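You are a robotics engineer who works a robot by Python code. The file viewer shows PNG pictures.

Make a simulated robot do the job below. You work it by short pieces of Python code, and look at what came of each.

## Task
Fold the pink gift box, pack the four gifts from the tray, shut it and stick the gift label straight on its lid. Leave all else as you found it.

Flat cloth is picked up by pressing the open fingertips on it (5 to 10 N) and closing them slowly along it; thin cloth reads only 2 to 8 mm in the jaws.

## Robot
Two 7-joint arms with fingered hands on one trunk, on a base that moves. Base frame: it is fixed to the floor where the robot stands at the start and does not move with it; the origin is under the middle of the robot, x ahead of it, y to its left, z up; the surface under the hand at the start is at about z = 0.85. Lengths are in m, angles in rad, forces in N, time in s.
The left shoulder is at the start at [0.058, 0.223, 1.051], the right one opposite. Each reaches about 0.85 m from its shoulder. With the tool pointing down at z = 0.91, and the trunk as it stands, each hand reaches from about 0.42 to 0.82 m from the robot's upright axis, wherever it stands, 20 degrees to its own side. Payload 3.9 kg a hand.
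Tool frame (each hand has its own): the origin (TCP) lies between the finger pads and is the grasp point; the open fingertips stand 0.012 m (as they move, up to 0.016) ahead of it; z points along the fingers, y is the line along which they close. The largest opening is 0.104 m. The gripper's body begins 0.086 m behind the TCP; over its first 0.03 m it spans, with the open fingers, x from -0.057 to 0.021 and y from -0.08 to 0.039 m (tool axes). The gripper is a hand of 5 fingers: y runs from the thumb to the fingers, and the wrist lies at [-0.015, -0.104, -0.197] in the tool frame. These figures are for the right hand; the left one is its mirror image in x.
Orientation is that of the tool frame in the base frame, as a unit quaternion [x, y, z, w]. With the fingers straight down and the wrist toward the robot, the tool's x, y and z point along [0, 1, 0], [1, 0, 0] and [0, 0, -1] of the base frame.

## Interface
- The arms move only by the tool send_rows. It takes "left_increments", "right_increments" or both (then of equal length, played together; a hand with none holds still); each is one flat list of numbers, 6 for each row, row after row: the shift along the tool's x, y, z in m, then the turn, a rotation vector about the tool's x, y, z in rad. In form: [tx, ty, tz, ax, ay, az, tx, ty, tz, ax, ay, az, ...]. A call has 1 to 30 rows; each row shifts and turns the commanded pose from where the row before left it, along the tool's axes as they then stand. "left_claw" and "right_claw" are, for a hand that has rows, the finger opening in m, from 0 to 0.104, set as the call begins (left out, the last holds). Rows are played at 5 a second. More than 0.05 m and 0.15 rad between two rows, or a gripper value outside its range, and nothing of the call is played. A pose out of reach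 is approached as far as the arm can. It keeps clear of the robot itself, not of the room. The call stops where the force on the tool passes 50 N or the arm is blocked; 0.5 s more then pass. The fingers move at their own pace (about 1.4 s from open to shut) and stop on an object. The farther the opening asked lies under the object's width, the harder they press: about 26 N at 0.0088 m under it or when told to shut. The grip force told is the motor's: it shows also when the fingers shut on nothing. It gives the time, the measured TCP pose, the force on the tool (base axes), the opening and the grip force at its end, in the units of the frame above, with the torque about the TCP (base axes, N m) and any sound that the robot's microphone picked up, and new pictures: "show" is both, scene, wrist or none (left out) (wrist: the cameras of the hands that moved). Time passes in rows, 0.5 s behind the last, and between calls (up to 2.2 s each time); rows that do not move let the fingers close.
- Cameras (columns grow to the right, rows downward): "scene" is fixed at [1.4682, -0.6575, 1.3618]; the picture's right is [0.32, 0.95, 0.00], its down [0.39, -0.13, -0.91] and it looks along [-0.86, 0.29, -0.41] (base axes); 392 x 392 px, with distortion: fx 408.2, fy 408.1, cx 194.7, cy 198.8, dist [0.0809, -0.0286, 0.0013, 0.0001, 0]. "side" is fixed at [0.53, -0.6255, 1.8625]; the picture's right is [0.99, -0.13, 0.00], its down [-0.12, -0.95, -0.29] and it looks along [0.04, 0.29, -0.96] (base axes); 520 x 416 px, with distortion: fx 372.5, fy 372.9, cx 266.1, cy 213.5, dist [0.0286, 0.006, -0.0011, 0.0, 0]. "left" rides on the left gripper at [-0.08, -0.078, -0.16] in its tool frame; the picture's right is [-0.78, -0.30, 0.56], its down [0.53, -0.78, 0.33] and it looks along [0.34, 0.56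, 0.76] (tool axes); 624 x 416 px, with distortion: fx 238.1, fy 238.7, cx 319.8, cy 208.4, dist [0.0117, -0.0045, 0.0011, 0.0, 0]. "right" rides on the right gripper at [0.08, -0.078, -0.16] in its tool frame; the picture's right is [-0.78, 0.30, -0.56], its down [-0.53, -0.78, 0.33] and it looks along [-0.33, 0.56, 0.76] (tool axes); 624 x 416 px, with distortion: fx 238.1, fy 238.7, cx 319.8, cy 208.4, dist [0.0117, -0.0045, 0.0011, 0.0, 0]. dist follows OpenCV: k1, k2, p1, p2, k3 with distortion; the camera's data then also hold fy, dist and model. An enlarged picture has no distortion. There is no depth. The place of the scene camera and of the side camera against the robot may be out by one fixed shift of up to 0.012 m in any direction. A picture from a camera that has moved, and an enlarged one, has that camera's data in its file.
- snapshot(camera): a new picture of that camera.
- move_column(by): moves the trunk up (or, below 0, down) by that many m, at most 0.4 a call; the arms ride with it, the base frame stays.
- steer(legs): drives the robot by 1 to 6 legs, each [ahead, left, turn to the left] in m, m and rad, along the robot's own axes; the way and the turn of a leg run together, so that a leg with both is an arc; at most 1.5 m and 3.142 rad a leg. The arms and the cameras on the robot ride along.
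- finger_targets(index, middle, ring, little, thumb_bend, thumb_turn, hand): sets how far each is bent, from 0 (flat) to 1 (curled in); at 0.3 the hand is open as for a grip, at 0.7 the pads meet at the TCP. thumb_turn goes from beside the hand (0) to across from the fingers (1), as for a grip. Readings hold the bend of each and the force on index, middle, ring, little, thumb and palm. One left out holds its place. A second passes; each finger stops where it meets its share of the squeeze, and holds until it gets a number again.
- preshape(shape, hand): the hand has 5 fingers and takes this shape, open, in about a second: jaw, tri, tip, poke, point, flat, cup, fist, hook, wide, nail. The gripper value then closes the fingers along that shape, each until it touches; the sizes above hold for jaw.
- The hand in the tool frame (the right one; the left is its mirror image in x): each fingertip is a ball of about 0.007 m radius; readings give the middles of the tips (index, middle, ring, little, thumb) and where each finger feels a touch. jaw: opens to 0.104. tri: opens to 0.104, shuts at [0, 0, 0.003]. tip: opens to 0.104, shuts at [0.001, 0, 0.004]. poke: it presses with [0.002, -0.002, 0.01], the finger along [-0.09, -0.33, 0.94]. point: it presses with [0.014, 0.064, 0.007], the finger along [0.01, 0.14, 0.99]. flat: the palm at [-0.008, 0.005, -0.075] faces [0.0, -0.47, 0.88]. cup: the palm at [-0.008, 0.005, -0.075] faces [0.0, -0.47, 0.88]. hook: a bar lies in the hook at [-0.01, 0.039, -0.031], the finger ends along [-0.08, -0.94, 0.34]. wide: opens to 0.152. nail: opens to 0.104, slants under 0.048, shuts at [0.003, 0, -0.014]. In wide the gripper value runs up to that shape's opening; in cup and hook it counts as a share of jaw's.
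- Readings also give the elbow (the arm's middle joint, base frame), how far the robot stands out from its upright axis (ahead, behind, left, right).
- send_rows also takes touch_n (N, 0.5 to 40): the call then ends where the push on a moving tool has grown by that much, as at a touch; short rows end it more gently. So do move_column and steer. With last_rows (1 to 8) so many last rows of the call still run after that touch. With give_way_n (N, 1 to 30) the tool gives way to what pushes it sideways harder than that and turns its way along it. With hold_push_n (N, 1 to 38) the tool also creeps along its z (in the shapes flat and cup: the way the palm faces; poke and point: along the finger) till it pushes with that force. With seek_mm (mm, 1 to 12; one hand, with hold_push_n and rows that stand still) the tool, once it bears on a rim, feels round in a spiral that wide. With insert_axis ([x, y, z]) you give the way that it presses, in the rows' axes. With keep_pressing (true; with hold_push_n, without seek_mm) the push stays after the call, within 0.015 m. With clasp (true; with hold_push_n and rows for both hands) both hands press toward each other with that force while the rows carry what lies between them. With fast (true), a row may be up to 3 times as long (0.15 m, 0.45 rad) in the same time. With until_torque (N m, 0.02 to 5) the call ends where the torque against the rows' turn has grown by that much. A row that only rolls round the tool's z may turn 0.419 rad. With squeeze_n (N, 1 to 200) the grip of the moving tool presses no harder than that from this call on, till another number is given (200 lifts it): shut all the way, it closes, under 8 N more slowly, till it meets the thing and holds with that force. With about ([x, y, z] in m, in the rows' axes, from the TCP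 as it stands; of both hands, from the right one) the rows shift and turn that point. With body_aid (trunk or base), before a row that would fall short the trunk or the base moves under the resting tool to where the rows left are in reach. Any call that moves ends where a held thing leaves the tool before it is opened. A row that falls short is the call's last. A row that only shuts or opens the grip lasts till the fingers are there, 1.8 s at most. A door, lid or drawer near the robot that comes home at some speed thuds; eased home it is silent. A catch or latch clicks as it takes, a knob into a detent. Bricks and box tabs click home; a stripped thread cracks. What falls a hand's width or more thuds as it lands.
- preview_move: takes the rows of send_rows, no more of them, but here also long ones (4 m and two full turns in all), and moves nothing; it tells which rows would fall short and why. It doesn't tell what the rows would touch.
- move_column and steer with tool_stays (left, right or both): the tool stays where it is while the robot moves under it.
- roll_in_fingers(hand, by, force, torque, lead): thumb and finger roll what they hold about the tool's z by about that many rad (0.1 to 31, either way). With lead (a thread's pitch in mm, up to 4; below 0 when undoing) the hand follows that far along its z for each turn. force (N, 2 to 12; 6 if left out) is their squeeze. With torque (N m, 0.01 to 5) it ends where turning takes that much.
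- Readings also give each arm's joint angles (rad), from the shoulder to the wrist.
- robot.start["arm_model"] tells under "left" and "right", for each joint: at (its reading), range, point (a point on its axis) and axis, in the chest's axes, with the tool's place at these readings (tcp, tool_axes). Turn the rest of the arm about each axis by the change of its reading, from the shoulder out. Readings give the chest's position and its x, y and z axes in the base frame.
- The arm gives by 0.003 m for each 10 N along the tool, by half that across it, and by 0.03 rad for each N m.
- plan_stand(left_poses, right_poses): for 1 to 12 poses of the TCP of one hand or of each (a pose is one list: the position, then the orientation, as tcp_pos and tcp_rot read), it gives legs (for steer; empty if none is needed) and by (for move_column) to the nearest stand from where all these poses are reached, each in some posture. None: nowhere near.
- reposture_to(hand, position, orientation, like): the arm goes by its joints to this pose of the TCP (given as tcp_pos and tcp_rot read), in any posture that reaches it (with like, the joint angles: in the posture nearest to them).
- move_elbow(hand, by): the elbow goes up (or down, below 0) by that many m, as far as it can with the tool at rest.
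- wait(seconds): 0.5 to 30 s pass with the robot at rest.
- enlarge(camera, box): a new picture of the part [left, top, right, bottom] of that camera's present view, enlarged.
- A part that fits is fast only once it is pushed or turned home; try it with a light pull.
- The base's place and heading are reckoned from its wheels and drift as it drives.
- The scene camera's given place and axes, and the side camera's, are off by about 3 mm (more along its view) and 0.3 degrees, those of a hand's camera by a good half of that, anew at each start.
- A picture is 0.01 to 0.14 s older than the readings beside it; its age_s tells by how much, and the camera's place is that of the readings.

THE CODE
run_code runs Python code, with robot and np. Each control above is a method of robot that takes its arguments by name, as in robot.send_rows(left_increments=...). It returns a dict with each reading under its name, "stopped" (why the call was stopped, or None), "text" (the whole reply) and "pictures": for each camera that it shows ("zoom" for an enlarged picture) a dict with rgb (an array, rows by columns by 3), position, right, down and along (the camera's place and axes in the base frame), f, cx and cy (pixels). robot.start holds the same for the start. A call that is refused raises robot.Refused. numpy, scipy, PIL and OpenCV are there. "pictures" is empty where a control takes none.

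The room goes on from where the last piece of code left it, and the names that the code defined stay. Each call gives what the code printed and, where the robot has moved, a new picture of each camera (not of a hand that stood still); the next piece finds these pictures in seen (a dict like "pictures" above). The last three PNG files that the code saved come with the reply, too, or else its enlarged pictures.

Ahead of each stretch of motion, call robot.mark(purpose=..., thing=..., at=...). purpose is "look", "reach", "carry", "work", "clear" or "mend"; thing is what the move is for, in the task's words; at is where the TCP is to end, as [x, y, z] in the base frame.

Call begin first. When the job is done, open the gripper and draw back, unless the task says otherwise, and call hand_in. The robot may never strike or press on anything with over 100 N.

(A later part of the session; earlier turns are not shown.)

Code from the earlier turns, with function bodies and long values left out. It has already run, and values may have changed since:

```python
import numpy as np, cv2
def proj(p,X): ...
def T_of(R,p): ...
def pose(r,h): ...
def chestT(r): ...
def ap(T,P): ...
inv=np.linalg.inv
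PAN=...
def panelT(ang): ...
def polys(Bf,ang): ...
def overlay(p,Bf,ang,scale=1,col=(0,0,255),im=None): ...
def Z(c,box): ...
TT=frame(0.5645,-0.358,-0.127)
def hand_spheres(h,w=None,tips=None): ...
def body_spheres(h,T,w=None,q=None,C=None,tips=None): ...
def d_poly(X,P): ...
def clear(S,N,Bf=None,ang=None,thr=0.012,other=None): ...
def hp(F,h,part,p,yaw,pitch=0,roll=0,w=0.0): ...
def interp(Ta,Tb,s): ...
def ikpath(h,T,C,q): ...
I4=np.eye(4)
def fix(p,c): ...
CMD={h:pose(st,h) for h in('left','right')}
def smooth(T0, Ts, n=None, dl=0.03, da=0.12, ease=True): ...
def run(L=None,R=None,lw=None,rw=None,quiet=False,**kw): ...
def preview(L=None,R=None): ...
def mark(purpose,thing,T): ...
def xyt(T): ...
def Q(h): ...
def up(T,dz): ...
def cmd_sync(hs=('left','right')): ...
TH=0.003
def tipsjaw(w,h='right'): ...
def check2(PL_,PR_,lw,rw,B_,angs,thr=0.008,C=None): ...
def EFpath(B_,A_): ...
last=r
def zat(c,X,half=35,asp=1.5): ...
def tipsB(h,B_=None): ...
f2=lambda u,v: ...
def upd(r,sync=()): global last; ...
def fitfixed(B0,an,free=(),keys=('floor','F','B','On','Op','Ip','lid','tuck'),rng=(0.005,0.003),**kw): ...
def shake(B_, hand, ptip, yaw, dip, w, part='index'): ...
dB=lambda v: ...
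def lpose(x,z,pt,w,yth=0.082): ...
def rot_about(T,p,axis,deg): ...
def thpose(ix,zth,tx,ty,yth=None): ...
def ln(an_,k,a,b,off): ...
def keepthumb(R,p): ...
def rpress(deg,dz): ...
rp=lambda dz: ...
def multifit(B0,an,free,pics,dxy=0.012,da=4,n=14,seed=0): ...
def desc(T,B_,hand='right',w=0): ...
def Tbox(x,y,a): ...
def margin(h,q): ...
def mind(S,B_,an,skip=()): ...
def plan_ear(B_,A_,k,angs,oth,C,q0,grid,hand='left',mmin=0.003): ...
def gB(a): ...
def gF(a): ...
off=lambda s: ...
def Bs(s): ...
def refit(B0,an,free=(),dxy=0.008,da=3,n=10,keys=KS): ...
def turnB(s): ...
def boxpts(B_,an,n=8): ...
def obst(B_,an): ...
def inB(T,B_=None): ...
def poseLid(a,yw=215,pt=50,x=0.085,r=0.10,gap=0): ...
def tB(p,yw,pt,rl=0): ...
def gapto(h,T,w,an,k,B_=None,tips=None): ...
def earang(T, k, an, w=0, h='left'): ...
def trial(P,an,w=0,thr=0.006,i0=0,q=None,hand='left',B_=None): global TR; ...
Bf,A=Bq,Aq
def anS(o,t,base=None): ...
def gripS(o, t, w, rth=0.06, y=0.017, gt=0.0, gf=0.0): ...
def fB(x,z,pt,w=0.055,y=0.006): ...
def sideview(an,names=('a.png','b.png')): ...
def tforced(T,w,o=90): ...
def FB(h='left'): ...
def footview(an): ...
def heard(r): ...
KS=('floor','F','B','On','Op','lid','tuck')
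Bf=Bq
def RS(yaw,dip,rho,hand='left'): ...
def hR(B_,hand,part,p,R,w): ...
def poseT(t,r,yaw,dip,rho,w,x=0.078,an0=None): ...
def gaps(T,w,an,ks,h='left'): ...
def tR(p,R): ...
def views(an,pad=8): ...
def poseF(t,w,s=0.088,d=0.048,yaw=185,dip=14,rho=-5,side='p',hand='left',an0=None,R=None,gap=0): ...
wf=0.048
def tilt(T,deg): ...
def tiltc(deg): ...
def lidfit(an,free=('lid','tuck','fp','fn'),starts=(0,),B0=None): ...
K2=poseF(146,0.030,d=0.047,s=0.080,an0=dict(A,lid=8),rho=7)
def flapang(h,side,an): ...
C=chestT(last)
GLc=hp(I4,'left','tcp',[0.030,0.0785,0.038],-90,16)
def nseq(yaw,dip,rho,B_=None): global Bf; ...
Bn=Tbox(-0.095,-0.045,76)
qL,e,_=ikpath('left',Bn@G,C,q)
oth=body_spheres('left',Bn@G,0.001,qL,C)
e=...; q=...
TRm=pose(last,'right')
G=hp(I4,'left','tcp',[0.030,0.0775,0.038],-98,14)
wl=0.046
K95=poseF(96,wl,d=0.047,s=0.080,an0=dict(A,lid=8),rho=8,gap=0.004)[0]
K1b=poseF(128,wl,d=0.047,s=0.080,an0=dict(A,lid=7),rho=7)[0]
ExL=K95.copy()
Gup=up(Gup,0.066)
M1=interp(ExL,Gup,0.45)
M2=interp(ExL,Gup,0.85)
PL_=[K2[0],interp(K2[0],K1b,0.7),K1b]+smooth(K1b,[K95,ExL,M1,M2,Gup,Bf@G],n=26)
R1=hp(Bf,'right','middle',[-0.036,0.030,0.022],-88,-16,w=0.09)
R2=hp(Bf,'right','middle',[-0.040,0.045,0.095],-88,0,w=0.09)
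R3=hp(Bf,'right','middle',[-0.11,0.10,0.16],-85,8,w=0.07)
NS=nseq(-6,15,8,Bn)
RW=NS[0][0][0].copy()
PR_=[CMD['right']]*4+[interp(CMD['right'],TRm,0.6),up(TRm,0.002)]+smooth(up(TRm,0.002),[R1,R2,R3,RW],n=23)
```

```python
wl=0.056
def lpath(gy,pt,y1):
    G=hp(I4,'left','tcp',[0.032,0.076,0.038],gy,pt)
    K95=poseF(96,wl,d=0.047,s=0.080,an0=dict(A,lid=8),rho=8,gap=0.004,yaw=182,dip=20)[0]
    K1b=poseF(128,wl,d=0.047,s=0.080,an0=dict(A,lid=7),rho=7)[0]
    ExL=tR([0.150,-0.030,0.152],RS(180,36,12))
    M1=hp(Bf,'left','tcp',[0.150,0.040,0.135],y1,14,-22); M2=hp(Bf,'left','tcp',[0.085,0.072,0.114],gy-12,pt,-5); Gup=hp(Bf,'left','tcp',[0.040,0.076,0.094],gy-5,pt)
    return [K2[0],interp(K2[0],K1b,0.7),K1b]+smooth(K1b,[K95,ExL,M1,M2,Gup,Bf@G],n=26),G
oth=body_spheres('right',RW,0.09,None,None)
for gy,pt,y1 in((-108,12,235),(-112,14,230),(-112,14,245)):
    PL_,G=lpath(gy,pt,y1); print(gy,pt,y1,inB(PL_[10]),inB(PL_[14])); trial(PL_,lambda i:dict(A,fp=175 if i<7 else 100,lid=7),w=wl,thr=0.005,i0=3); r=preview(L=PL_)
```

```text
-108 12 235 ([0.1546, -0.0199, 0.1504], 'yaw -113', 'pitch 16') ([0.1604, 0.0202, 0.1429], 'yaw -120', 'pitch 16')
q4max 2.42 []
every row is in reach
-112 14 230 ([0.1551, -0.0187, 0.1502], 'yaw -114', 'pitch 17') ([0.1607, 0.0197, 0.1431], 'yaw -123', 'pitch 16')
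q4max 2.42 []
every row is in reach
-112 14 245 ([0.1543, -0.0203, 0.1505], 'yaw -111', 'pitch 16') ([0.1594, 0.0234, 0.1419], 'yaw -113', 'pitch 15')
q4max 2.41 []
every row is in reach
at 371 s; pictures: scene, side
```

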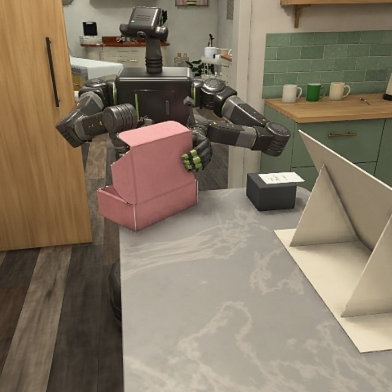

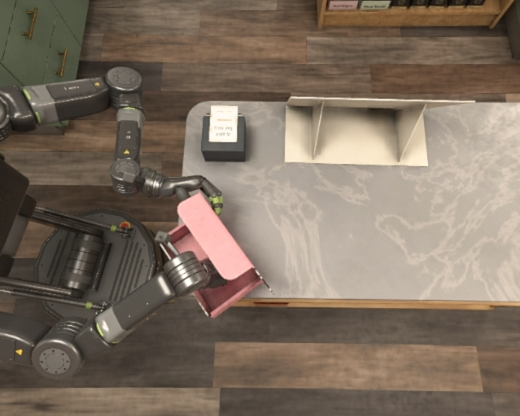

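```python
print(A)
print(xyt(Bf), len(PL_), len(PR_))
```

```text
{'F': 86, 'B': 88.5, 'lid': 6, 'eBn': 90, 'eBp': 90, 'eFn': 90, 'On': 90, 'Sn': 90, 'In': 90, 'eFp': 90, 'Op': 90, 'Sp': 90, 'Ip': 90, 'tuck': 66, 'fp': 100, 'fn': -1}
[ 0.41209818 -0.45256125  2.07617044] 29 29
at 371 s; pictures: none, as the robot has not moved
```

```python
from PIL import Image
ps={c:robot.snapshot(camera=c)['pictures'][c] for c in ('scene','side','left','right')}
im=Image.new('RGB',(1248,832))
im.paste(Image.fromarray(ps['scene']['rgb']),(0,0)); im.paste(Image.fromarray(ps['side']['rgb']),(624,0))
im.paste(Image.fromarray(ps['left']['rgb']),(0,416)); im.paste(Image.fromarray(ps['right']['rgb']),(624,416))
im.save('all.png')
print(wl,wf)
check2(PL_,PR_,lambda i:min(0.013+0.0148*(i+1),0.056),0.09,Bf,lambda i:dict(A,fp=[160,140,128,115,105,100][min(i,5)]),thr=0.006)
preview(L=PL_,R=PR_)
```

```text
0.056 0.048
0 L ['indexTip-lid -1', 'littleTip-fp 2'] R ['middleTip-table -13', 'middle-floor -6', 'thumb-F -9', 'wrist-tuck 5'] err 0 0
1 L ['thumbTip-fp 5'] R ['middleTip-table -13', 'middle-floor -6', 'thumb-F -9', 'wrist-tuck 5'] err 0 0
2 L ['thumbTip-fp 1'] R ['middleTip-table -13', 'middle-floor -6', 'thumb-F -9', 'wrist-tuck 5'] err 0 0
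3 L ['thumbTip-fp 4'] R ['middleTip-table -13', 'middle-floor -6', 'thumb-F -9', 'wrist-tuck 5'] err 0 0
4 L [] R ['middleTip-table -4', 'middleTip-floor -7', 'thumb-F -2', 'wrist-tuck 2'] err 0 0
5 L [] R ['middleTip-table 4', 'middleTip-floor 1', 'thumb-F 2', 'wrist-tuck 1'] err 0 0
6 L [] R ['middleTip-floor 4'] err 0 0
every row is in reach
at 371 s; pictures: scene, side, all.png
```

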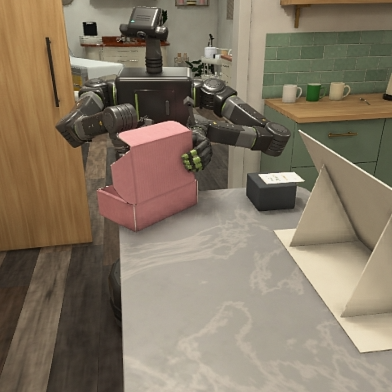

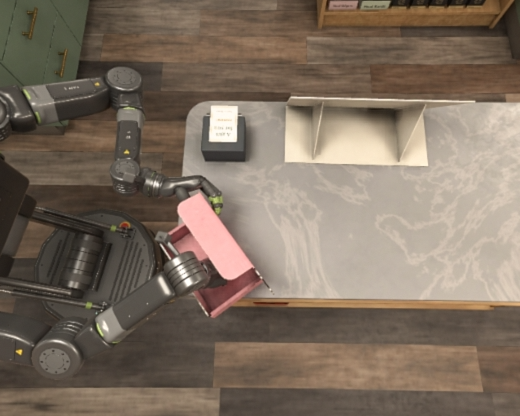

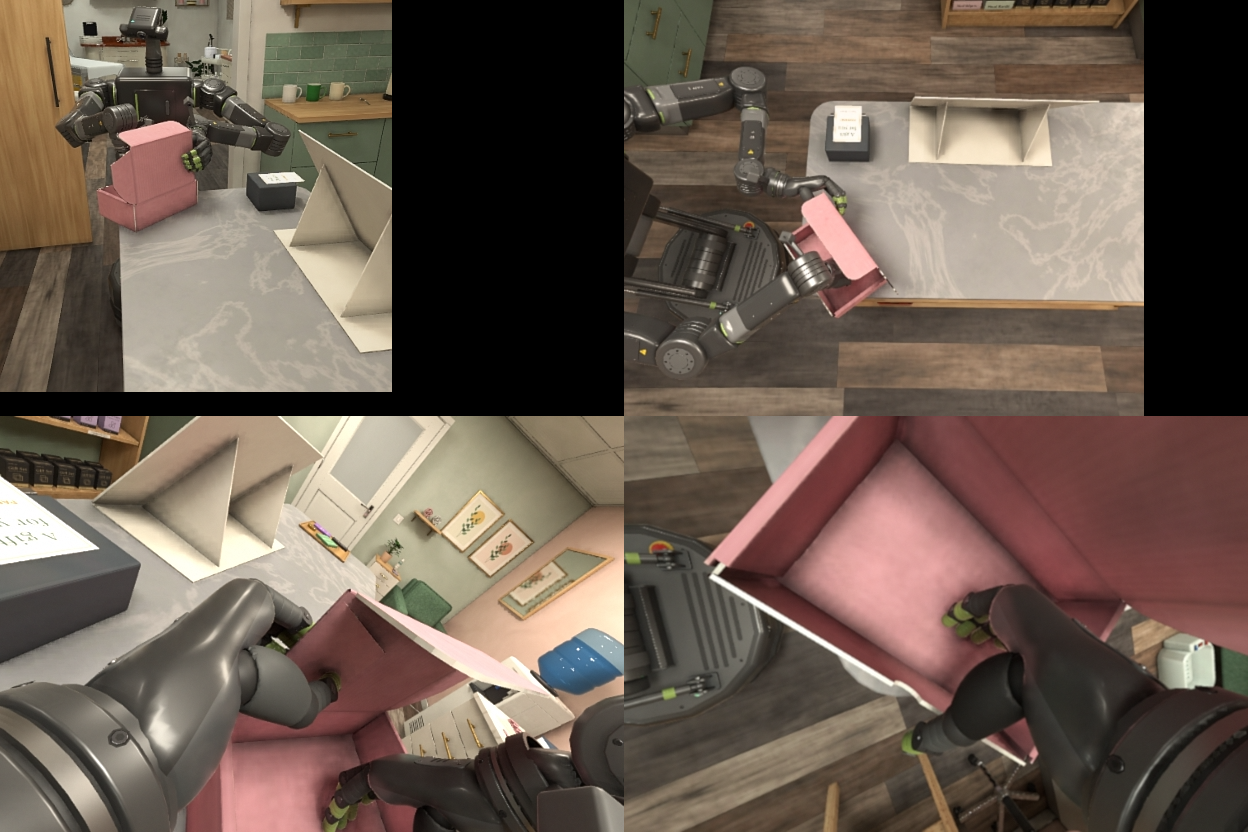

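```python
mark('reach','gift box front wall',PL_[-1])
r=run(L=PL_,R=PR_,lw=0.056,rw=0.094)
upd(r,('left','right'))
print(inB(pose(r,'left')))
```

```text
t 377.6 stopped=None
 l p[ 0.3278 -0.461   0.8855] err 3.4mm/0.9deg F[0.5, 0.9, -0.3] w0.0567 g0.1 ff[0.0, 0.1, 0.1, 0.0, 0.0, 0.0] q[ 1.7  0.1 -1.7  1.7  0.8 -1.8  2. ]
 r p[ 0.4709 -0.6559  1.033 ] err 10.2mm/3.0deg F[0.3, -0.2, 0.0] w0.0961 g0.0 ff[0.1, 0.0, 0.0, 0.1, 0.0, 0.0] q[ 1.1  0.4 -0.3  1.2  1.4 -0.9  0.6]
   >> left joints allow a turn about the tool's z of: [4.363, -1.396]
   >> right joints allow a turn about the tool's z of: [1.396, -1.047]
([0.0334, 0.0778, 0.0355], 'yaw -113', 'pitch 14')
at 378 s; pictures: scene, right, left, side
```

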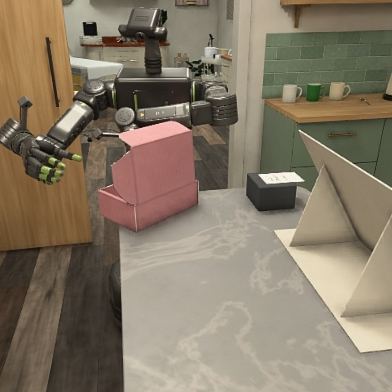

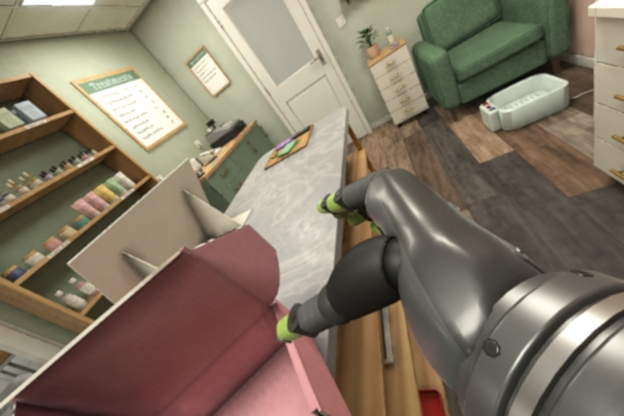

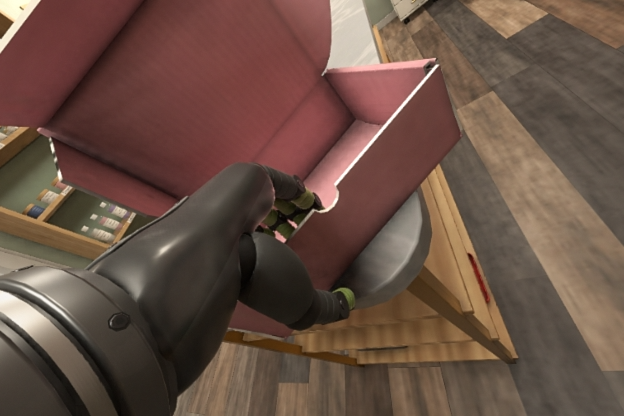

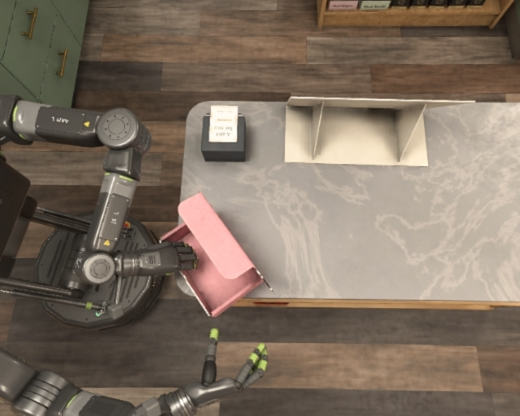

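```python
cmd_sync()
Bq,Aq=lidfit(A,starts=(-6,0,6))
p=fix(robot.snapshot(camera='left')['pictures']['left'],'left')
Image.fromarray(overlay(p,Bq,Aq,2)).save('c.png')
```

```text
left cmd-meas [1.  0.7 1. ]
right cmd-meas [-1.4 -0.1 -0.9]
88 [ 0.0004 -0.0014] -0.2 {'lid': 8.0, 'tuck': 65.0, 'fp': 100.0, 'fn': -2.8}
at 378 s; pictures: scene, side, a.png, b.png, c.png
```

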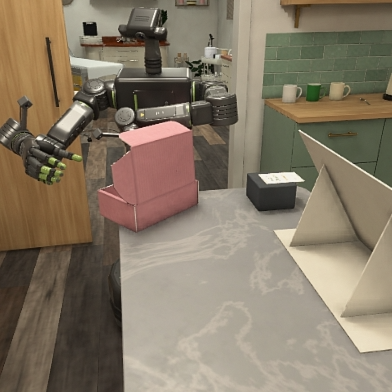

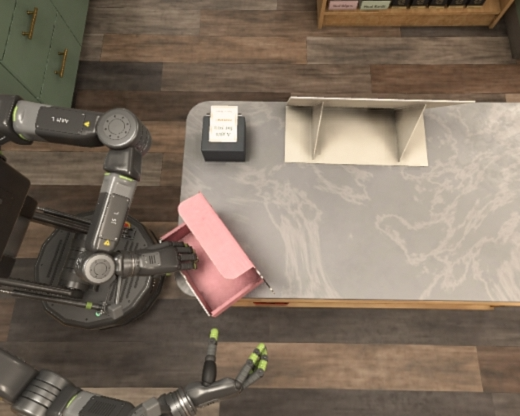

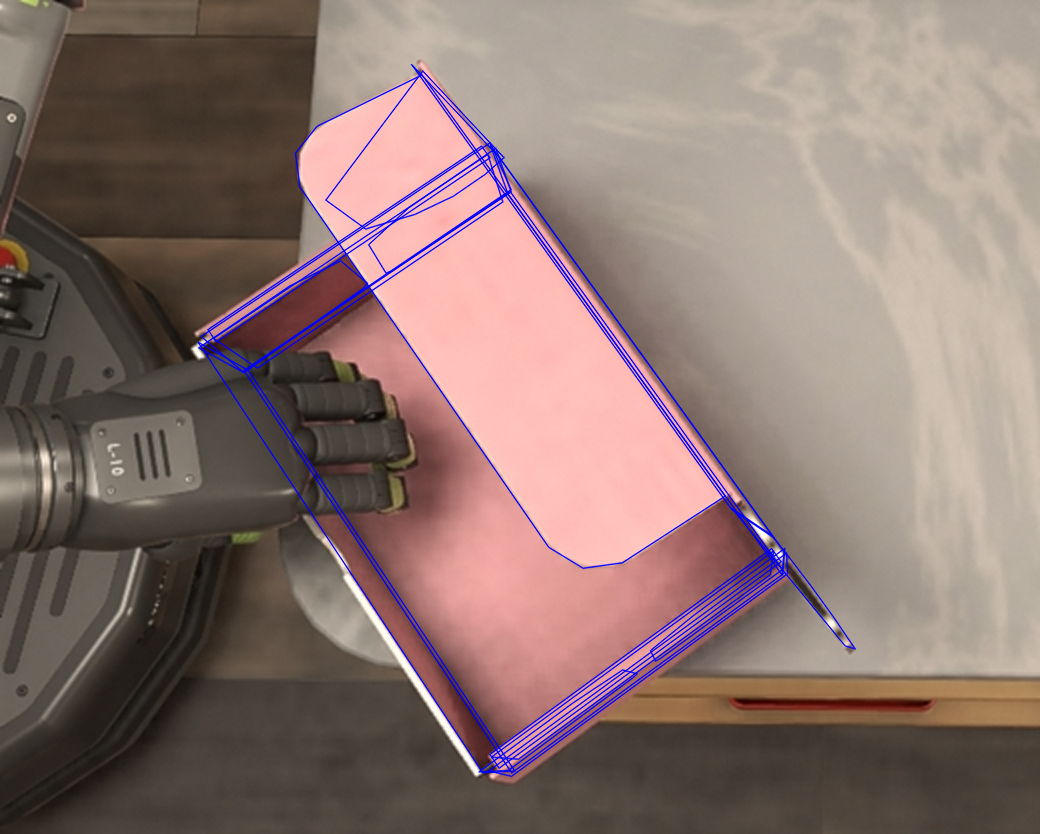

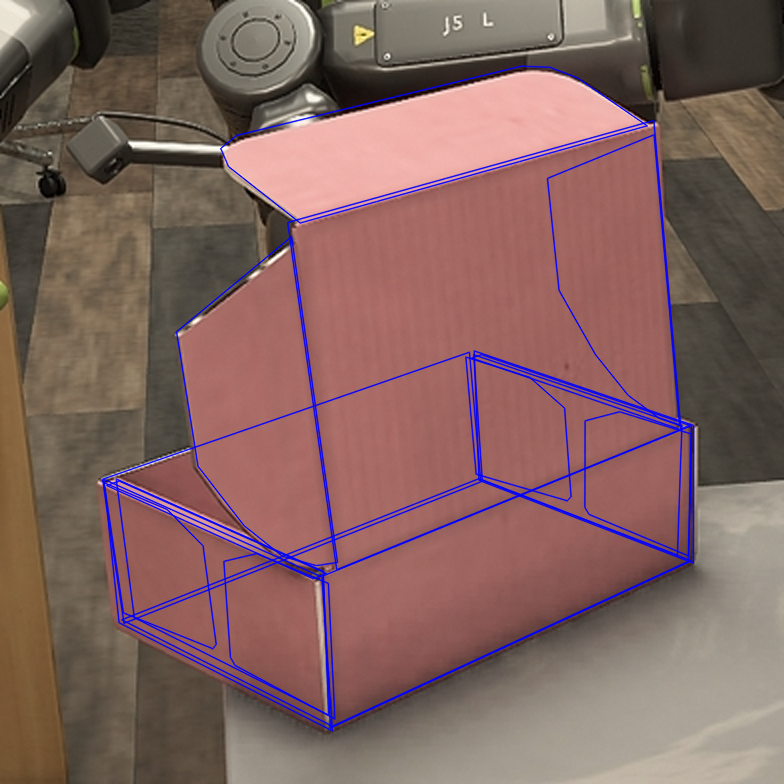

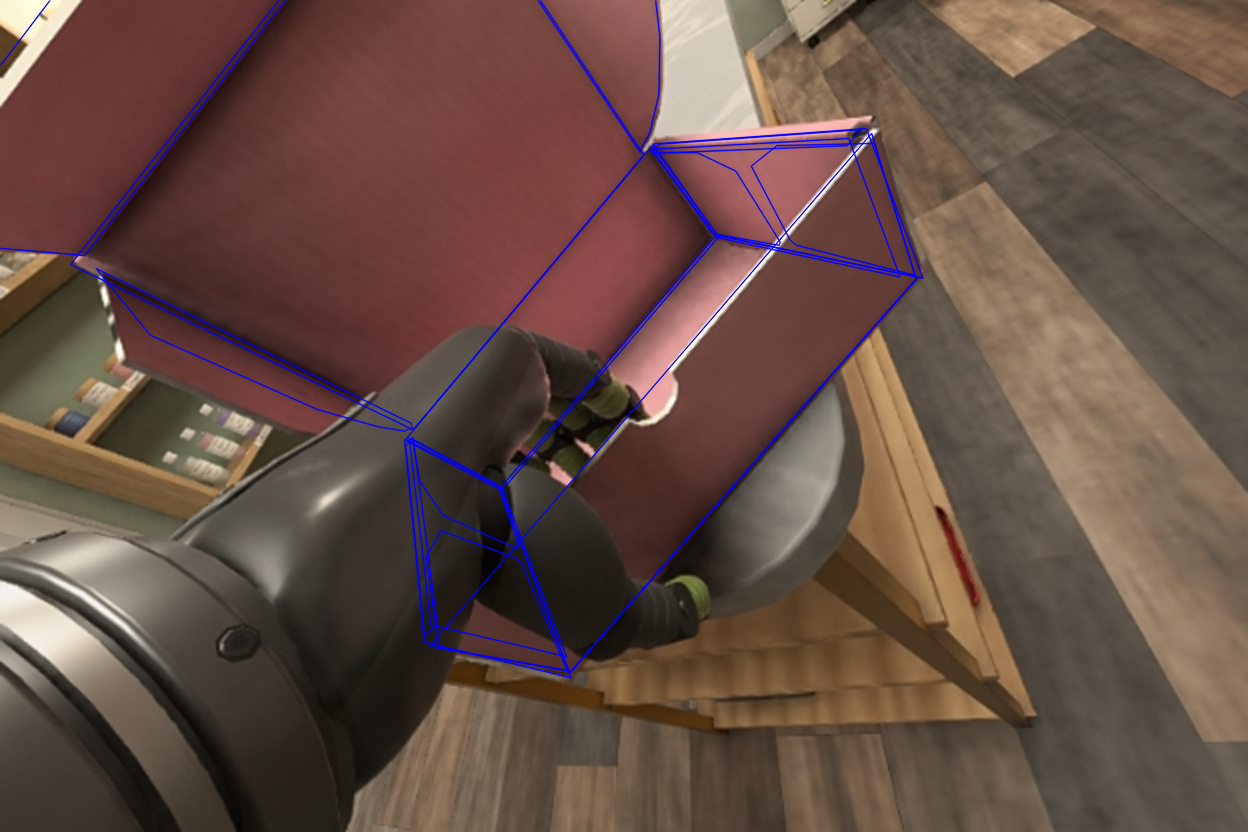

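```python
print(np.round(PAN['fp'][3],4)); print(np.round(PAN['tuck'][3],4)); print(np.round(PAN['lid'][3],4))
pl=fix(robot.snapshot(camera='left')['pictures']['left'],'left')
for a in (70,75,80,85,90,95,100):
    P=polys(Bq,dict(Aq,fp=a))['fp']; print(a,(proj(pl,P)*2).round(0).tolist())
z=Z('left',[20,100,230,240]); Image.fromarray(overlay(z,Bq,dict(Aq,fp=82),1)).save('c.png')
```

```text
[[ 0.1076 -0.155 ]
 [ 0.1076 -0.2969]
 [ 0.1717 -0.2737]
 [ 0.1717 -0.2182]
 [ 0.1535 -0.1868]
 [ 0.1364 -0.1677]
 [ 0.1192 -0.1576]]
[[-0.103  -0.303 ]
 [-0.103  -0.3505]
 [-0.097  -0.3636]
 [-0.0838 -0.3697]
 [ 0.0838 -0.3697]
 [ 0.097  -0.3636]
 [ 0.103  -0.3505]
 [ 0.103  -0.303 ]]
[[-0.1086 -0.303 ]
 [ 0.1086 -0.303 ]
 [ 0.1086 -0.152 ]
 [-0.1086 -0.152 ]]
70 [[410.0, 423.0], [95.0, 268.0], [92.0, 404.0], [268.0, 465.0], [347.0, 460.0], [386.0, 450.0], [405.0, 435.0]]
75 [[410.0, 423.0], [95.0, 268.0], [100.0, 395.0], [275.0, 457.0], [352.0, 456.0], [389.0, 447.0], [406.0, 434.0]]
80 [[410.0, 423.0], [95.0, 268.0], [109.0, 384.0], [283.0, 449.0], [357.0, 451.0], [392.0, 444.0], [407.0, 433.0]]
85 [[410.0, 422.0], [95.0, 268.0], [118.0, 372.0], [292.0, 440.0], [362.0, 445.0], [395.0, 441.0], [408.0, 431.0]]
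90 [[410.0, 422.0], [95.0, 268.0], [128.0, 360.0], [300.0, 430.0], [367.0, 439.0], [398.0, 437.0], [409.0, 430.0]]
95 [[410.0, 422.0], [95.0, 268.0], [139.0, 347.0], [308.0, 419.0], [372.0, 432.0], [400.0, 434.0], [410.0, 429.0]]
100 [[410.0, 422.0], [96.0, 268.0], [149.0, 334.0], [317.0, 409.0], [377.0, 426.0], [403.0, 430.0], [411.0, 427.0]]
at 378 s; pictures: c.png
```

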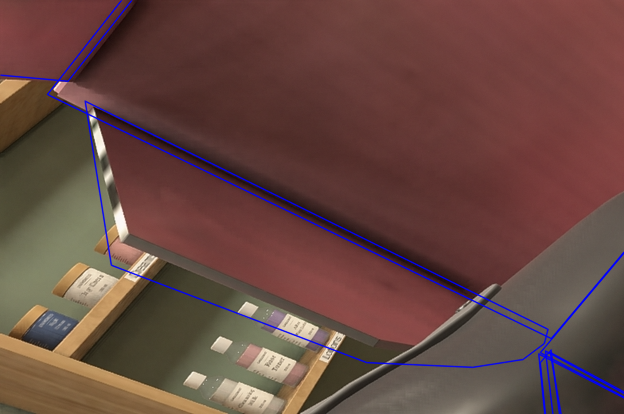

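```python
A.update(fp=89.5,lid=8,tuck=65,fn=-2); Bf=Bq
mark('reach','gift box front wall',CMD['left'])
r=run(L=[CMD['left']],lw=0.0,squeeze_n=26)
print(r.get('left_touch'), np.round(r['left_fingertips'],4))
B1,A1=refit(Bf@T_of(np.eye(3),[0,0,0]),A,free=('lid',),dxy=0.015,da=12,n=14)
```

```text
t 379.9 stopped=None
 l p[ 0.328  -0.4608  0.8859] err 1.1mm/0.1deg F[0.4, -0.3, 0.0] w0.0005 g26.0 ff[10.9, 5.0, 0.9, 0.0, 16.7, 0.0] q[ 1.7  0.1 -1.7  1.7  0.8 -1.8  2. ]
 r p[ 0.471  -0.656   1.0329] err 1.7mm/0.0deg F[0.8, -0.7, 0.6] w0.0961 g0.0 ff[0.0, 0.0, 0.1, 0.1, 0.1, 0.1] q[ 1.1  0.4 -0.3  1.2  1.4 -0.9  0.6]
   >> left joints allow a turn about the tool's z of: [4.363, -1.396]
[[-0.0097, 0.0021, 0.0033], [0.0101, -0.0017, 0.0018], [0.027, -0.0049, -0.0007], None, [0.0001, -0.003, 0.0029]] [[-0.0086  0.0062  0.0043]
 [ 0.0112  0.0026  0.0036]
 [ 0.0284  0.0013 -0.0003]
 [ 0.0431  0.0028 -0.0121]
 [-0.0002 -0.0084  0.0013]]
fit [ 0.412  -0.4535  0.85  ] zyx [117.8  -0.    0. ] {'lid': 8.0} n [48, 44] med 0.45 pts 
T -0.1392 -0.1139 125.2
at 380 s; pictures: scene, left, side, a.png, b.png
```

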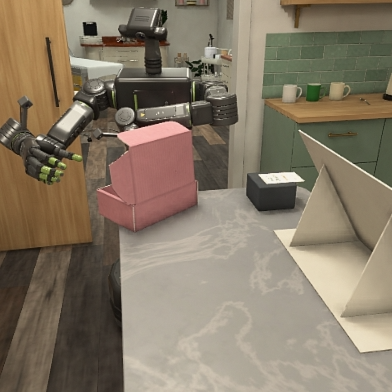

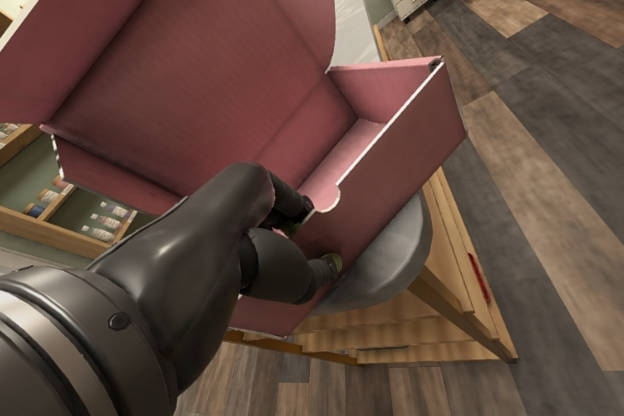

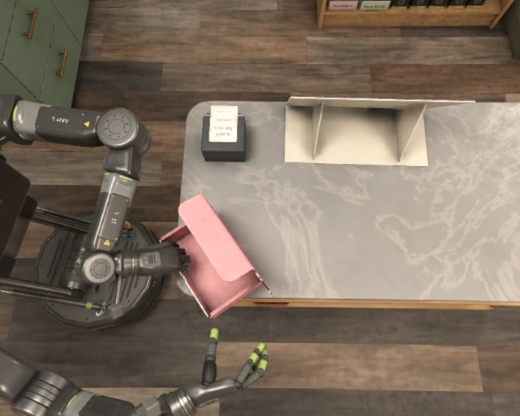

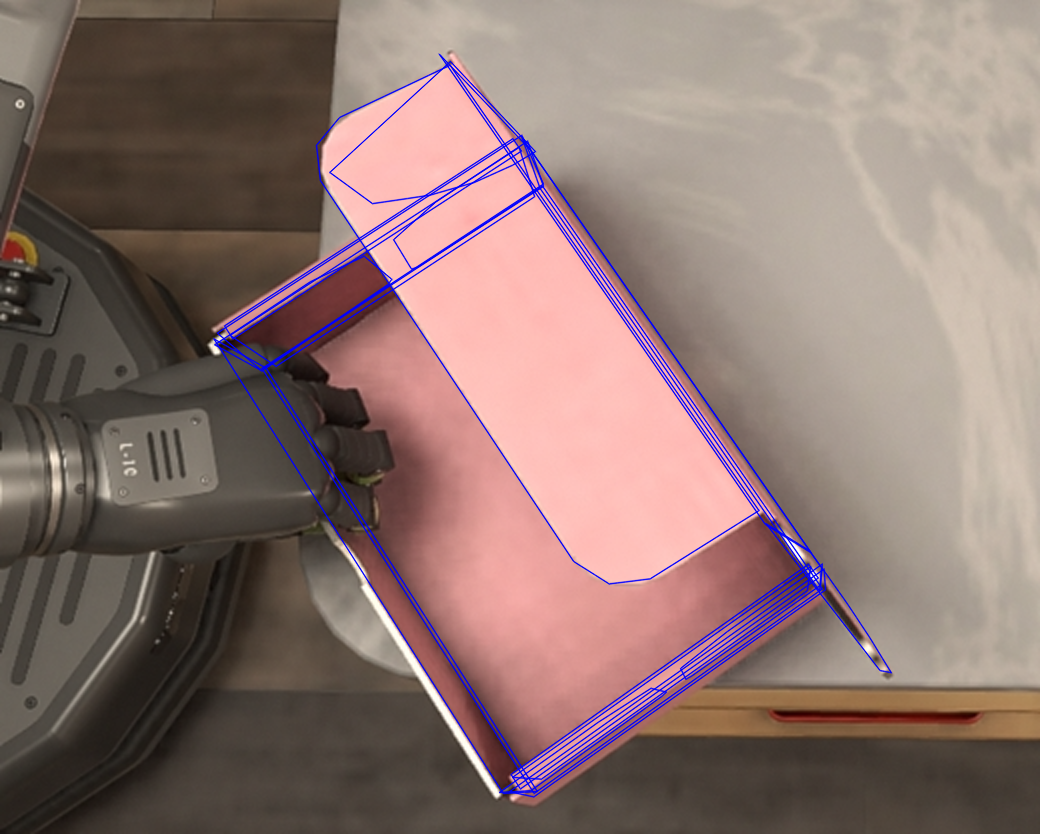

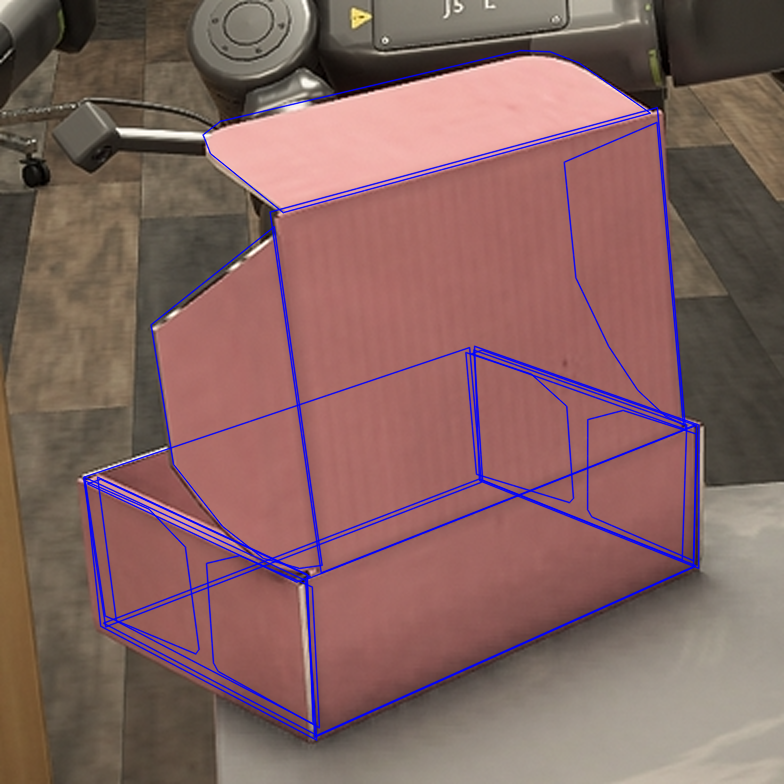

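```python
Bf=B1
Gin=inv(Bf)@CMD['left']
print(inB(CMD['left']))
C=chestT(last)
for Bt in (Tbox(-0.095,-0.045,76),Tbox(-0.10,-0.05,82),Tbox(-0.09,-0.05,70)):
    print('---',obst(Bt,A))
    PLt=smooth(CMD['left'],[Bt@Gin],n=14)
    seq=nseq(-6,15,8,Bt)
    qL=Q('left')
    for T in PLt: qL,e,_=ikpath('left',T,C,qL)
    print('L',qL.round(2),round(e*1000,1))
    oth=body_spheres('left',PLt[-1],0.002,qL,C)
    qR=Q('right')
    for (T,an),w_ in seq:
        qR,e,_=ikpath('right',T,C,qR); print(an['fn'],qR.round(2),round(e*1000,1),clear(*body_spheres('right',T,w_,qR,C),Bt,an,0.006,oth))
print([ (j['range']) for j in robot.start['arm_model']['left']['joints']] if 'joints' in robot.start['arm_model']['left'] else robot.start['arm_model']['left'].keys())
```

```text
([0.0327, 0.0767, 0.0365], 'yaw -111', 'pitch 14')
--- (97, 129)
L [ 1.67  0.88 -1.62  1.96  0.87 -0.86  0.91] 0.0
0 [ 1.16  0.26 -0.35  1.03  1.37 -0.78  0.5 ] 0.0 []
32 [ 1.03  0.33 -0.38  1.31  1.27 -0.76  0.71] 0.0 ['thumbTip-fn -0']
60 [ 0.99  0.34 -0.41  1.41  1.19 -0.75  0.81] 0.0 ['thumbTip-fn 0']
90 [ 0.99  0.31 -0.44  1.44  1.11 -0.73  0.89] 0.0 ['thumbTip-fn -0']
124 [ 1.02  0.25 -0.48  1.39  1.05 -0.71  0.92] 0.0 ['thumbTip-fn 0']
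165 [ 1.06  0.2  -0.51  1.31  1.03 -0.67  0.92] 0.0 ['indexTip-lid 0', 'thumbTip-fn -0']
--- (107, 131)
L [ 1.68  0.82 -1.63  2.01  0.76 -1.    1.1 ] 0.0
0 [ 1.29  0.19 -0.3   0.74  1.52 -0.89  0.22] 0.0 []
32 [ 1.11  0.28 -0.34  1.11  1.44 -0.86  0.46] 0.0 ['thumbTip-fn -0']
60 [ 1.06  0.29 -0.37  1.24  1.38 -0.83  0.56] 0.0 ['thumbTip-fn -0']
90 [ 1.04  0.28 -0.41  1.29  1.32 -0.8   0.64] 0.0 ['thumbTip-fn -0']
124 [ 1.07  0.23 -0.44  1.25  1.28 -0.76  0.67] 0.0 ['thumbTip-fn -0']
165 [ 1.11  0.17 -0.48  1.19  1.26 -0.73  0.67] 0.0 ['indexTip-lid 0', 'thumbTip-fn 0']
--- (98, 139)
L [ 1.68  0.89 -1.62  1.88  1.01 -0.76  0.69] 0.0
0 [ 1.08  0.32 -0.38  1.23  1.19 -0.71  0.75] 0.0 []
32 [ 0.96  0.38 -0.39  1.47  1.05 -0.72  0.95] 0.0 ['thumbTip-fn -0']
60 [ 0.93  0.36 -0.41  1.55  0.96 -0.73  1.05] 0.0 ['thumbTip-fn -0']
90 [ 0.93  0.32 -0.43  1.56  0.87 -0.73  1.11] 0.0 ['thumbTip-fn 0']
124 [ 0.97  0.25 -0.46  1.5   0.82 -0.71  1.13] 0.0 ['thumbTip-fn -0']
165 [ 1.01  0.2  -0.49  1.42  0.79 -0.68  1.13] 0.0 ['indexTip-lid 0', 'thumbTip-fn 0']
dict_keys(['at', 'range', 'point', 'axis', 'slides', 'tcp', 'tool_axes'])
at 380 s; pictures: none, as the robot has not moved
```

```python
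Bn=Tbox(-0.095,-0.045,76)
seq=nseq(-6,15,8,Bn); S0=seq[0][0][0]
print(ap(inv(Bn),ap(CMD['right'],tipsjaw(0.096,'right'))).round(3)); print(ap(inv(Bn),ap(S0,tipsjaw(0.048,'right'))).round(3))
def shB(T,B_,d):
    T=T.copy(); T[:3,3]+=B_[:3,:3]@np.array(d,float); return T
N_=14
PLt=smooth(CMD['left'],[Bn@Gin],n=N_-2)
PLt+=[shB(PLt[-1],I4,[0,0,-0.004]),shB(PLt[-1],I4,[0,0,-0.008])]
Pre=shB(S0,Bn,[-0.045,-0.012,0.0])
PRt=smooth(CMD['right'],[shB(interp(CMD['right'],Pre,0.55),Bn,[-0.015,0,0]),Pre,shB(S0,Bn,[-0.012,-0.004,0]),S0],n=N_)
qL,qR=Q('left'),Q('right')
for i,(a,b) in enumerate(zip(PLt,PRt)):
    Bi=(a if i<N_-2 else PLt[N_-3])@inv(Gin); wr_=max(0.096-0.0148*(i+1),0.048)
    qL,e1,_=ikpath('left',a,C,qL); qR,e2,_=ikpath('right',b,C,qR)
    sl=body_spheres('left',a,0.002,qL,C); sr=body_spheres('right',b,wr_,qR,C)
    print(i,clear(*sl,None,A,0.01,sr),clear(*sr,Bi,A,0.02),round(e1*1000),round(e2*1000),obst(Bi,A),np.round(xyt(inv(TT)@Bi),3))
preview(L=PLt,R=PRt)
```

```text
[[-0.243 -0.156  0.192]
 [-0.248 -0.158  0.176]
 [-0.257 -0.159  0.161]
 [-0.279 -0.159  0.152]
 [-0.239 -0.046  0.176]]
[[-0.163 -0.156  0.172]
 [-0.167 -0.158  0.155]
 [-0.176 -0.16   0.14 ]
 [-0.191 -0.16   0.129]
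 [-0.162 -0.094  0.158]]
0 [] [] 0 0 (154, 234) [-0.134 -0.109  2.127]
1 [] [] 0 0 (149, 220) [-0.129 -0.104  2.062]
2 [] [] 0 0 (145, 205) [-0.124 -0.099  1.991]
3 [] [] 0 0 (142, 191) [-0.119 -0.093  1.915]
4 [] [] 0 0 (138, 177) [-0.114 -0.087  1.836]
5 [] [] 0 0 (136, 165) [-0.11  -0.081  1.756]
6 [] [] 0 0 (135, 155) [-0.106 -0.075  1.676]
7 [] [] 0 0 (134, 146) [-0.103 -0.068  1.597]
8 [] ['thumbTip-fn 15'] 0 0 (125, 140) [-0.1   -0.062  1.521]
9 [] ['thumbTip-fn 9'] 0 0 (114, 134) [-0.098 -0.056  1.45 ]
10 [] ['thumbTip-fn 11'] 0 0 (105, 131) [-0.096 -0.05   1.384]
11 [] ['thumbTip-fn 17'] 0 0 (97, 129) [-0.095 -0.045  1.326]
12 [] ['thumb-fn 14'] 0 0 (97, 129) [-0.095 -0.045  1.326]
13 [] ['thumb-fn 11'] 0 0 (97, 129) [-0.095 -0.045  1.326]
every row is in reach
at 380 s; pictures: scene, side
```

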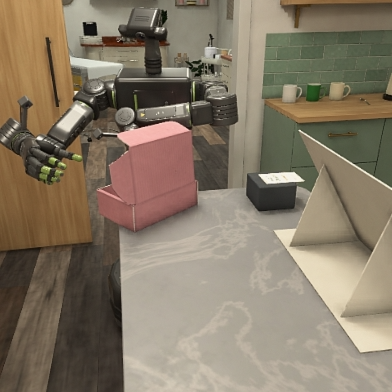

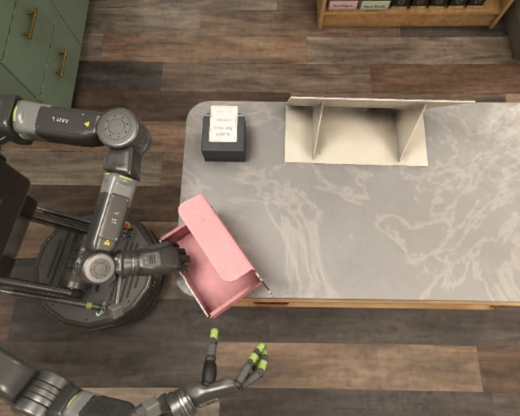

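```python
PLt=smooth(CMD['left'],[Bn@Gin],n=N_-2)
PLt+=[shB(PLt[-1],I4,[0,0,-0.005]),shB(PLt[-1],I4,[0,0,-0.010])]
Pre=shB(S0,Bn,[-0.045,-0.012,0.0])
PRt=smooth(CMD['right'],[Pre],n=N_)
qR=Q('right')
for i,(a,b) in enumerate(zip(PLt,PRt)):
    Bi=(a if i<N_-2 else PLt[N_-3])@inv(Gin); wr_=max(0.096-0.0148*(i+1),0.048)
    qR,e2,_=ikpath('right',b,C,qR); c=clear(*body_spheres('right',b,wr_,qR,C),Bi,A,0.025)
    if c: print(i,c)
mark('work','gift box',PLt[-1])
r=run(L=PLt,R=PRt,rw=0.048)
B2,A2=refit(Bn,A,free=('lid','fn'),dxy=0.012,da=6,n=10,keys=KS+('fn',))
```

```text
t 383.8 stopped=None
 l p[ 0.4052 -0.3322  0.8841] err 7.6mm/0.7deg F[0.6, 1.5, 14.3] w0.0000 g26.2 ff[16.4, 8.6, 2.6, 0.0, 27.2, 0.0] q[ 1.8  0.9 -1.8  2.   0.8 -0.8  1. ]
 r p[ 0.5147 -0.6377  1.0133] err 0.9mm/0.5deg F[0.2, 0.0, -0.1] w0.0483 g0.0 ff[0.0, 0.0, 0.0, 0.1, 0.0, 0.0] q[ 1.2  0.3 -0.3  0.9  1.4 -0.8  0.4]
   >> left joints allow a turn about the tool's z of: [0.349, -2.269]
   >> right joints allow a turn about the tool's z of: [1.222, -0.698]
fit [ 0.4578 -0.3991  0.85  ] zyx [63.3  0.   0. ] {'lid': 8.2, 'fn': -1.9} n [48, 48] med 0.47 pts 
T -0.1007 -0.0541 70.7
at 384 s; pictures: scene, right, left, side, a.png, b.png
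```

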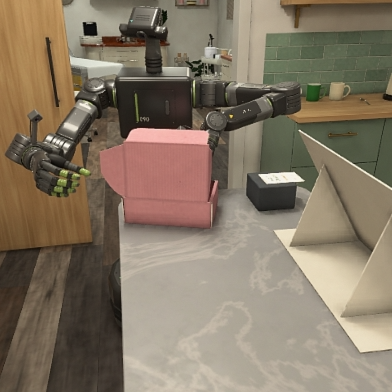

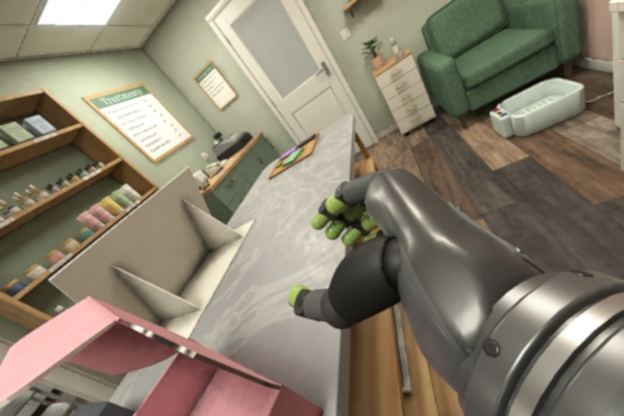

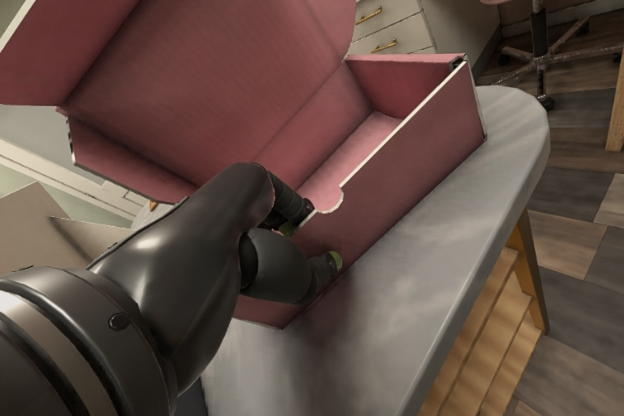

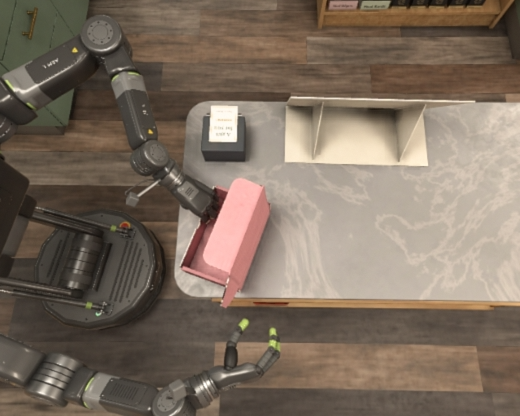

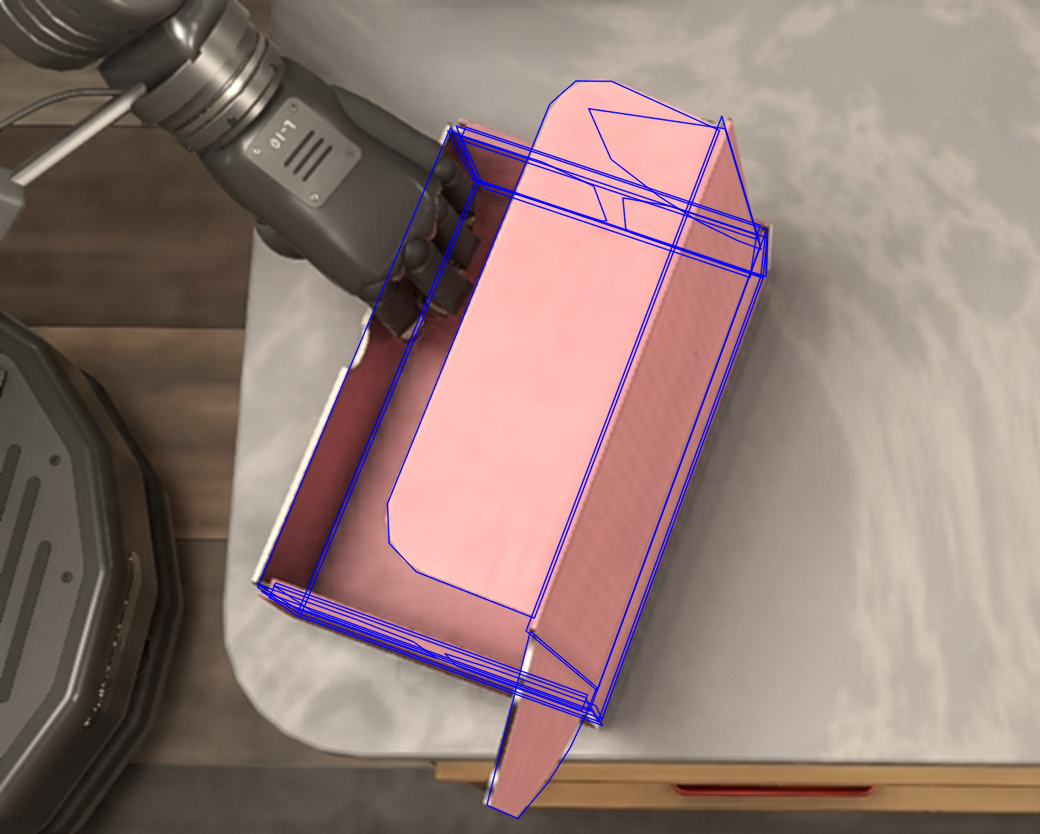

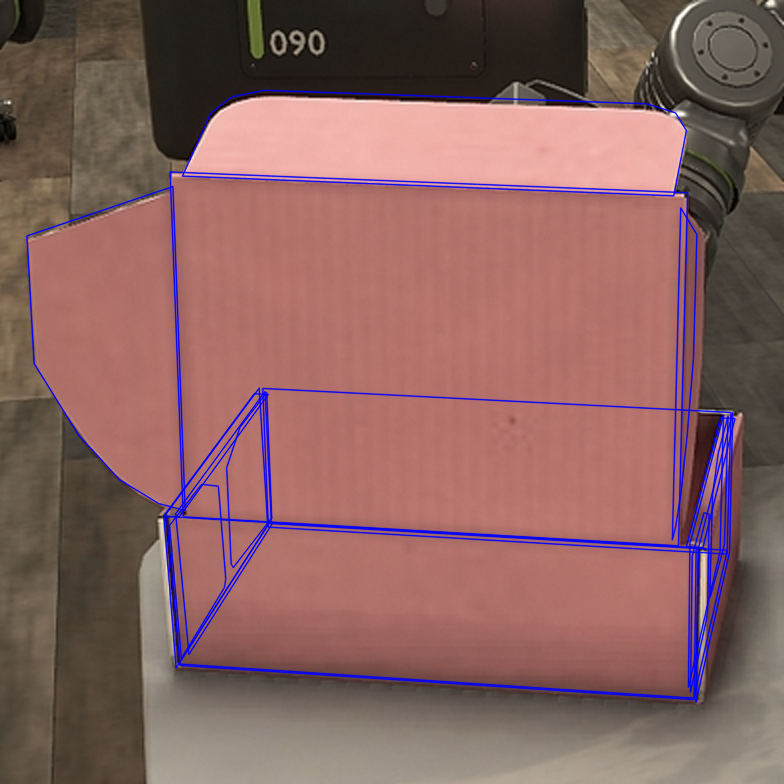

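```python
Bf=B2; A.update(lid=8.2,fn=-2)
C=chestT(last); oth=body_spheres('left',pose(last,'left'),0.002,Q('left'),C)
def pn(t,al,w=0.048,d=0.05,gap=0,yaw=-6,dip=15,rho=8,s=0.080): return poseF(t,w,d=d,s=s,side='n',hand='right',an0=dict(A,lid=al),yaw=yaw,dip=dip,rho=rho,gap=gap)
KN=[pn(-2,8,d=0.054,gap=0.010),pn(15,9,d=0.054),pn(32,9,d=0.053),pn(60,9,d=0.051),pn(90,9,d=0.048),pn(108,8,d=0.047),pn(124,8,d=0.047)]
qR=Q('right')
for T,an in KN+[pn(145,7,w=0.03,d=0.047),pn(165,6,w=0.015,d=0.047)]:
    w_=0.048 if an['fn']<130 else (0.03 if an['fn']<150 else 0.015)
    qR,e,_=ikpath('right',T,C,qR); print(an['fn'],qR.round(2),round(e*1000,1),clear(*body_spheres('right',T,w_,qR,C),Bf,an,0.012,oth))
print(ap(inv(Bf),ap(CMD['right'],tipsjaw(0.048,'right'))).round(3)); print(ap(inv(Bf),ap(KN[0][0],tipsjaw(0.048,'right'))).round(3))
```

```text
-2 [ 1.05  0.35 -0.37  1.26  1.21 -0.72  0.74] 0.0 ['thumb-fn 8']
15 [ 0.98  0.39 -0.37  1.41  1.15 -0.73  0.85] 0.0 ['thumbTip-fn -0']
32 [ 0.94  0.4  -0.38  1.48  1.1  -0.73  0.92] 0.0 ['thumbTip-fn -0']
60 [ 0.9   0.39 -0.39  1.57  1.   -0.73  1.02] 0.0 ['thumbTip-fn -0']
90 [ 0.9   0.34 -0.42  1.59  0.91 -0.73  1.08] 0.0 ['indexTip-lid 9', 'thumbTip-fn -0']
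108 [ 0.92  0.31 -0.44  1.56  0.88 -0.72  1.1 ] 0.0 ['indexTip-lid 7', 'thumbTip-fn 0']
124 [ 0.94  0.28 -0.45  1.53  0.85 -0.71  1.11] 0.0 ['indexTip-lid 10', 'thumbTip-fn 0']
145 [ 0.96  0.25 -0.47  1.51  0.82 -0.7   1.13] 0.0 ['indexTip-lid 2', 'thumbTip-fn -0']
165 [ 0.98  0.23 -0.49  1.46  0.82 -0.68  1.12] 0.0 ['indexTip-lid 0', 'thumbTip-fn 0']
[[-0.181 -0.189  0.172]
 [-0.185 -0.191  0.155]
 [-0.193 -0.194  0.14 ]
 [-0.209 -0.196  0.129]
 [-0.185 -0.127  0.158]]
[[-0.163 -0.153  0.172]
 [-0.167 -0.155  0.156]
 [-0.175 -0.157  0.141]
 [-0.191 -0.158  0.129]
 [-0.161 -0.091  0.158]]
at 384 s; pictures: none, as the robot has not moved
```

```python
P=smooth(CMD['right'],[k[0] for k in KN],n=16)
mark('work','gift box lid flap',P[-1])
r=run(R=P)
print(r.get('right_touch'))
Bq,Aq=lidfit(dict(A,fn=124),free=('lid','tuck','fn'),starts=(0,8))
```

```text
t 387.5 stopped=None
 l p[ 0.4023 -0.332   0.8831] err 7.2mm/0.6deg F[-6.7, 3.9, 11.8] w0.0000 g26.0 ff[17.1, 4.8, 1.2, 0.1, 26.1, 0.0] q[ 1.8  0.9 -1.8  2.   0.8 -0.8  1. ]
 r p[ 0.4671 -0.5097  1.0095] err 4.2mm/0.5deg F[2.4, -5.1, 4.9] w0.0513 g0.0 ff[0.1, 0.1, 0.0, 0.0, 6.6, 0.0] q[ 0.9  0.3 -0.4  1.5  0.8 -0.8  1.1]
   >> right joints allow a turn about the tool's z of: [2.269, -0.349]
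[None, None, None, None, [-0.0039, -0.0469, -0.0149]]
24 [0.0003 0.0056] -1.2 {'lid': 6.0, 'tuck': 80.4, 'fn': 124.0}
at 388 s; pictures: scene, right, side, a.png, b.png
```

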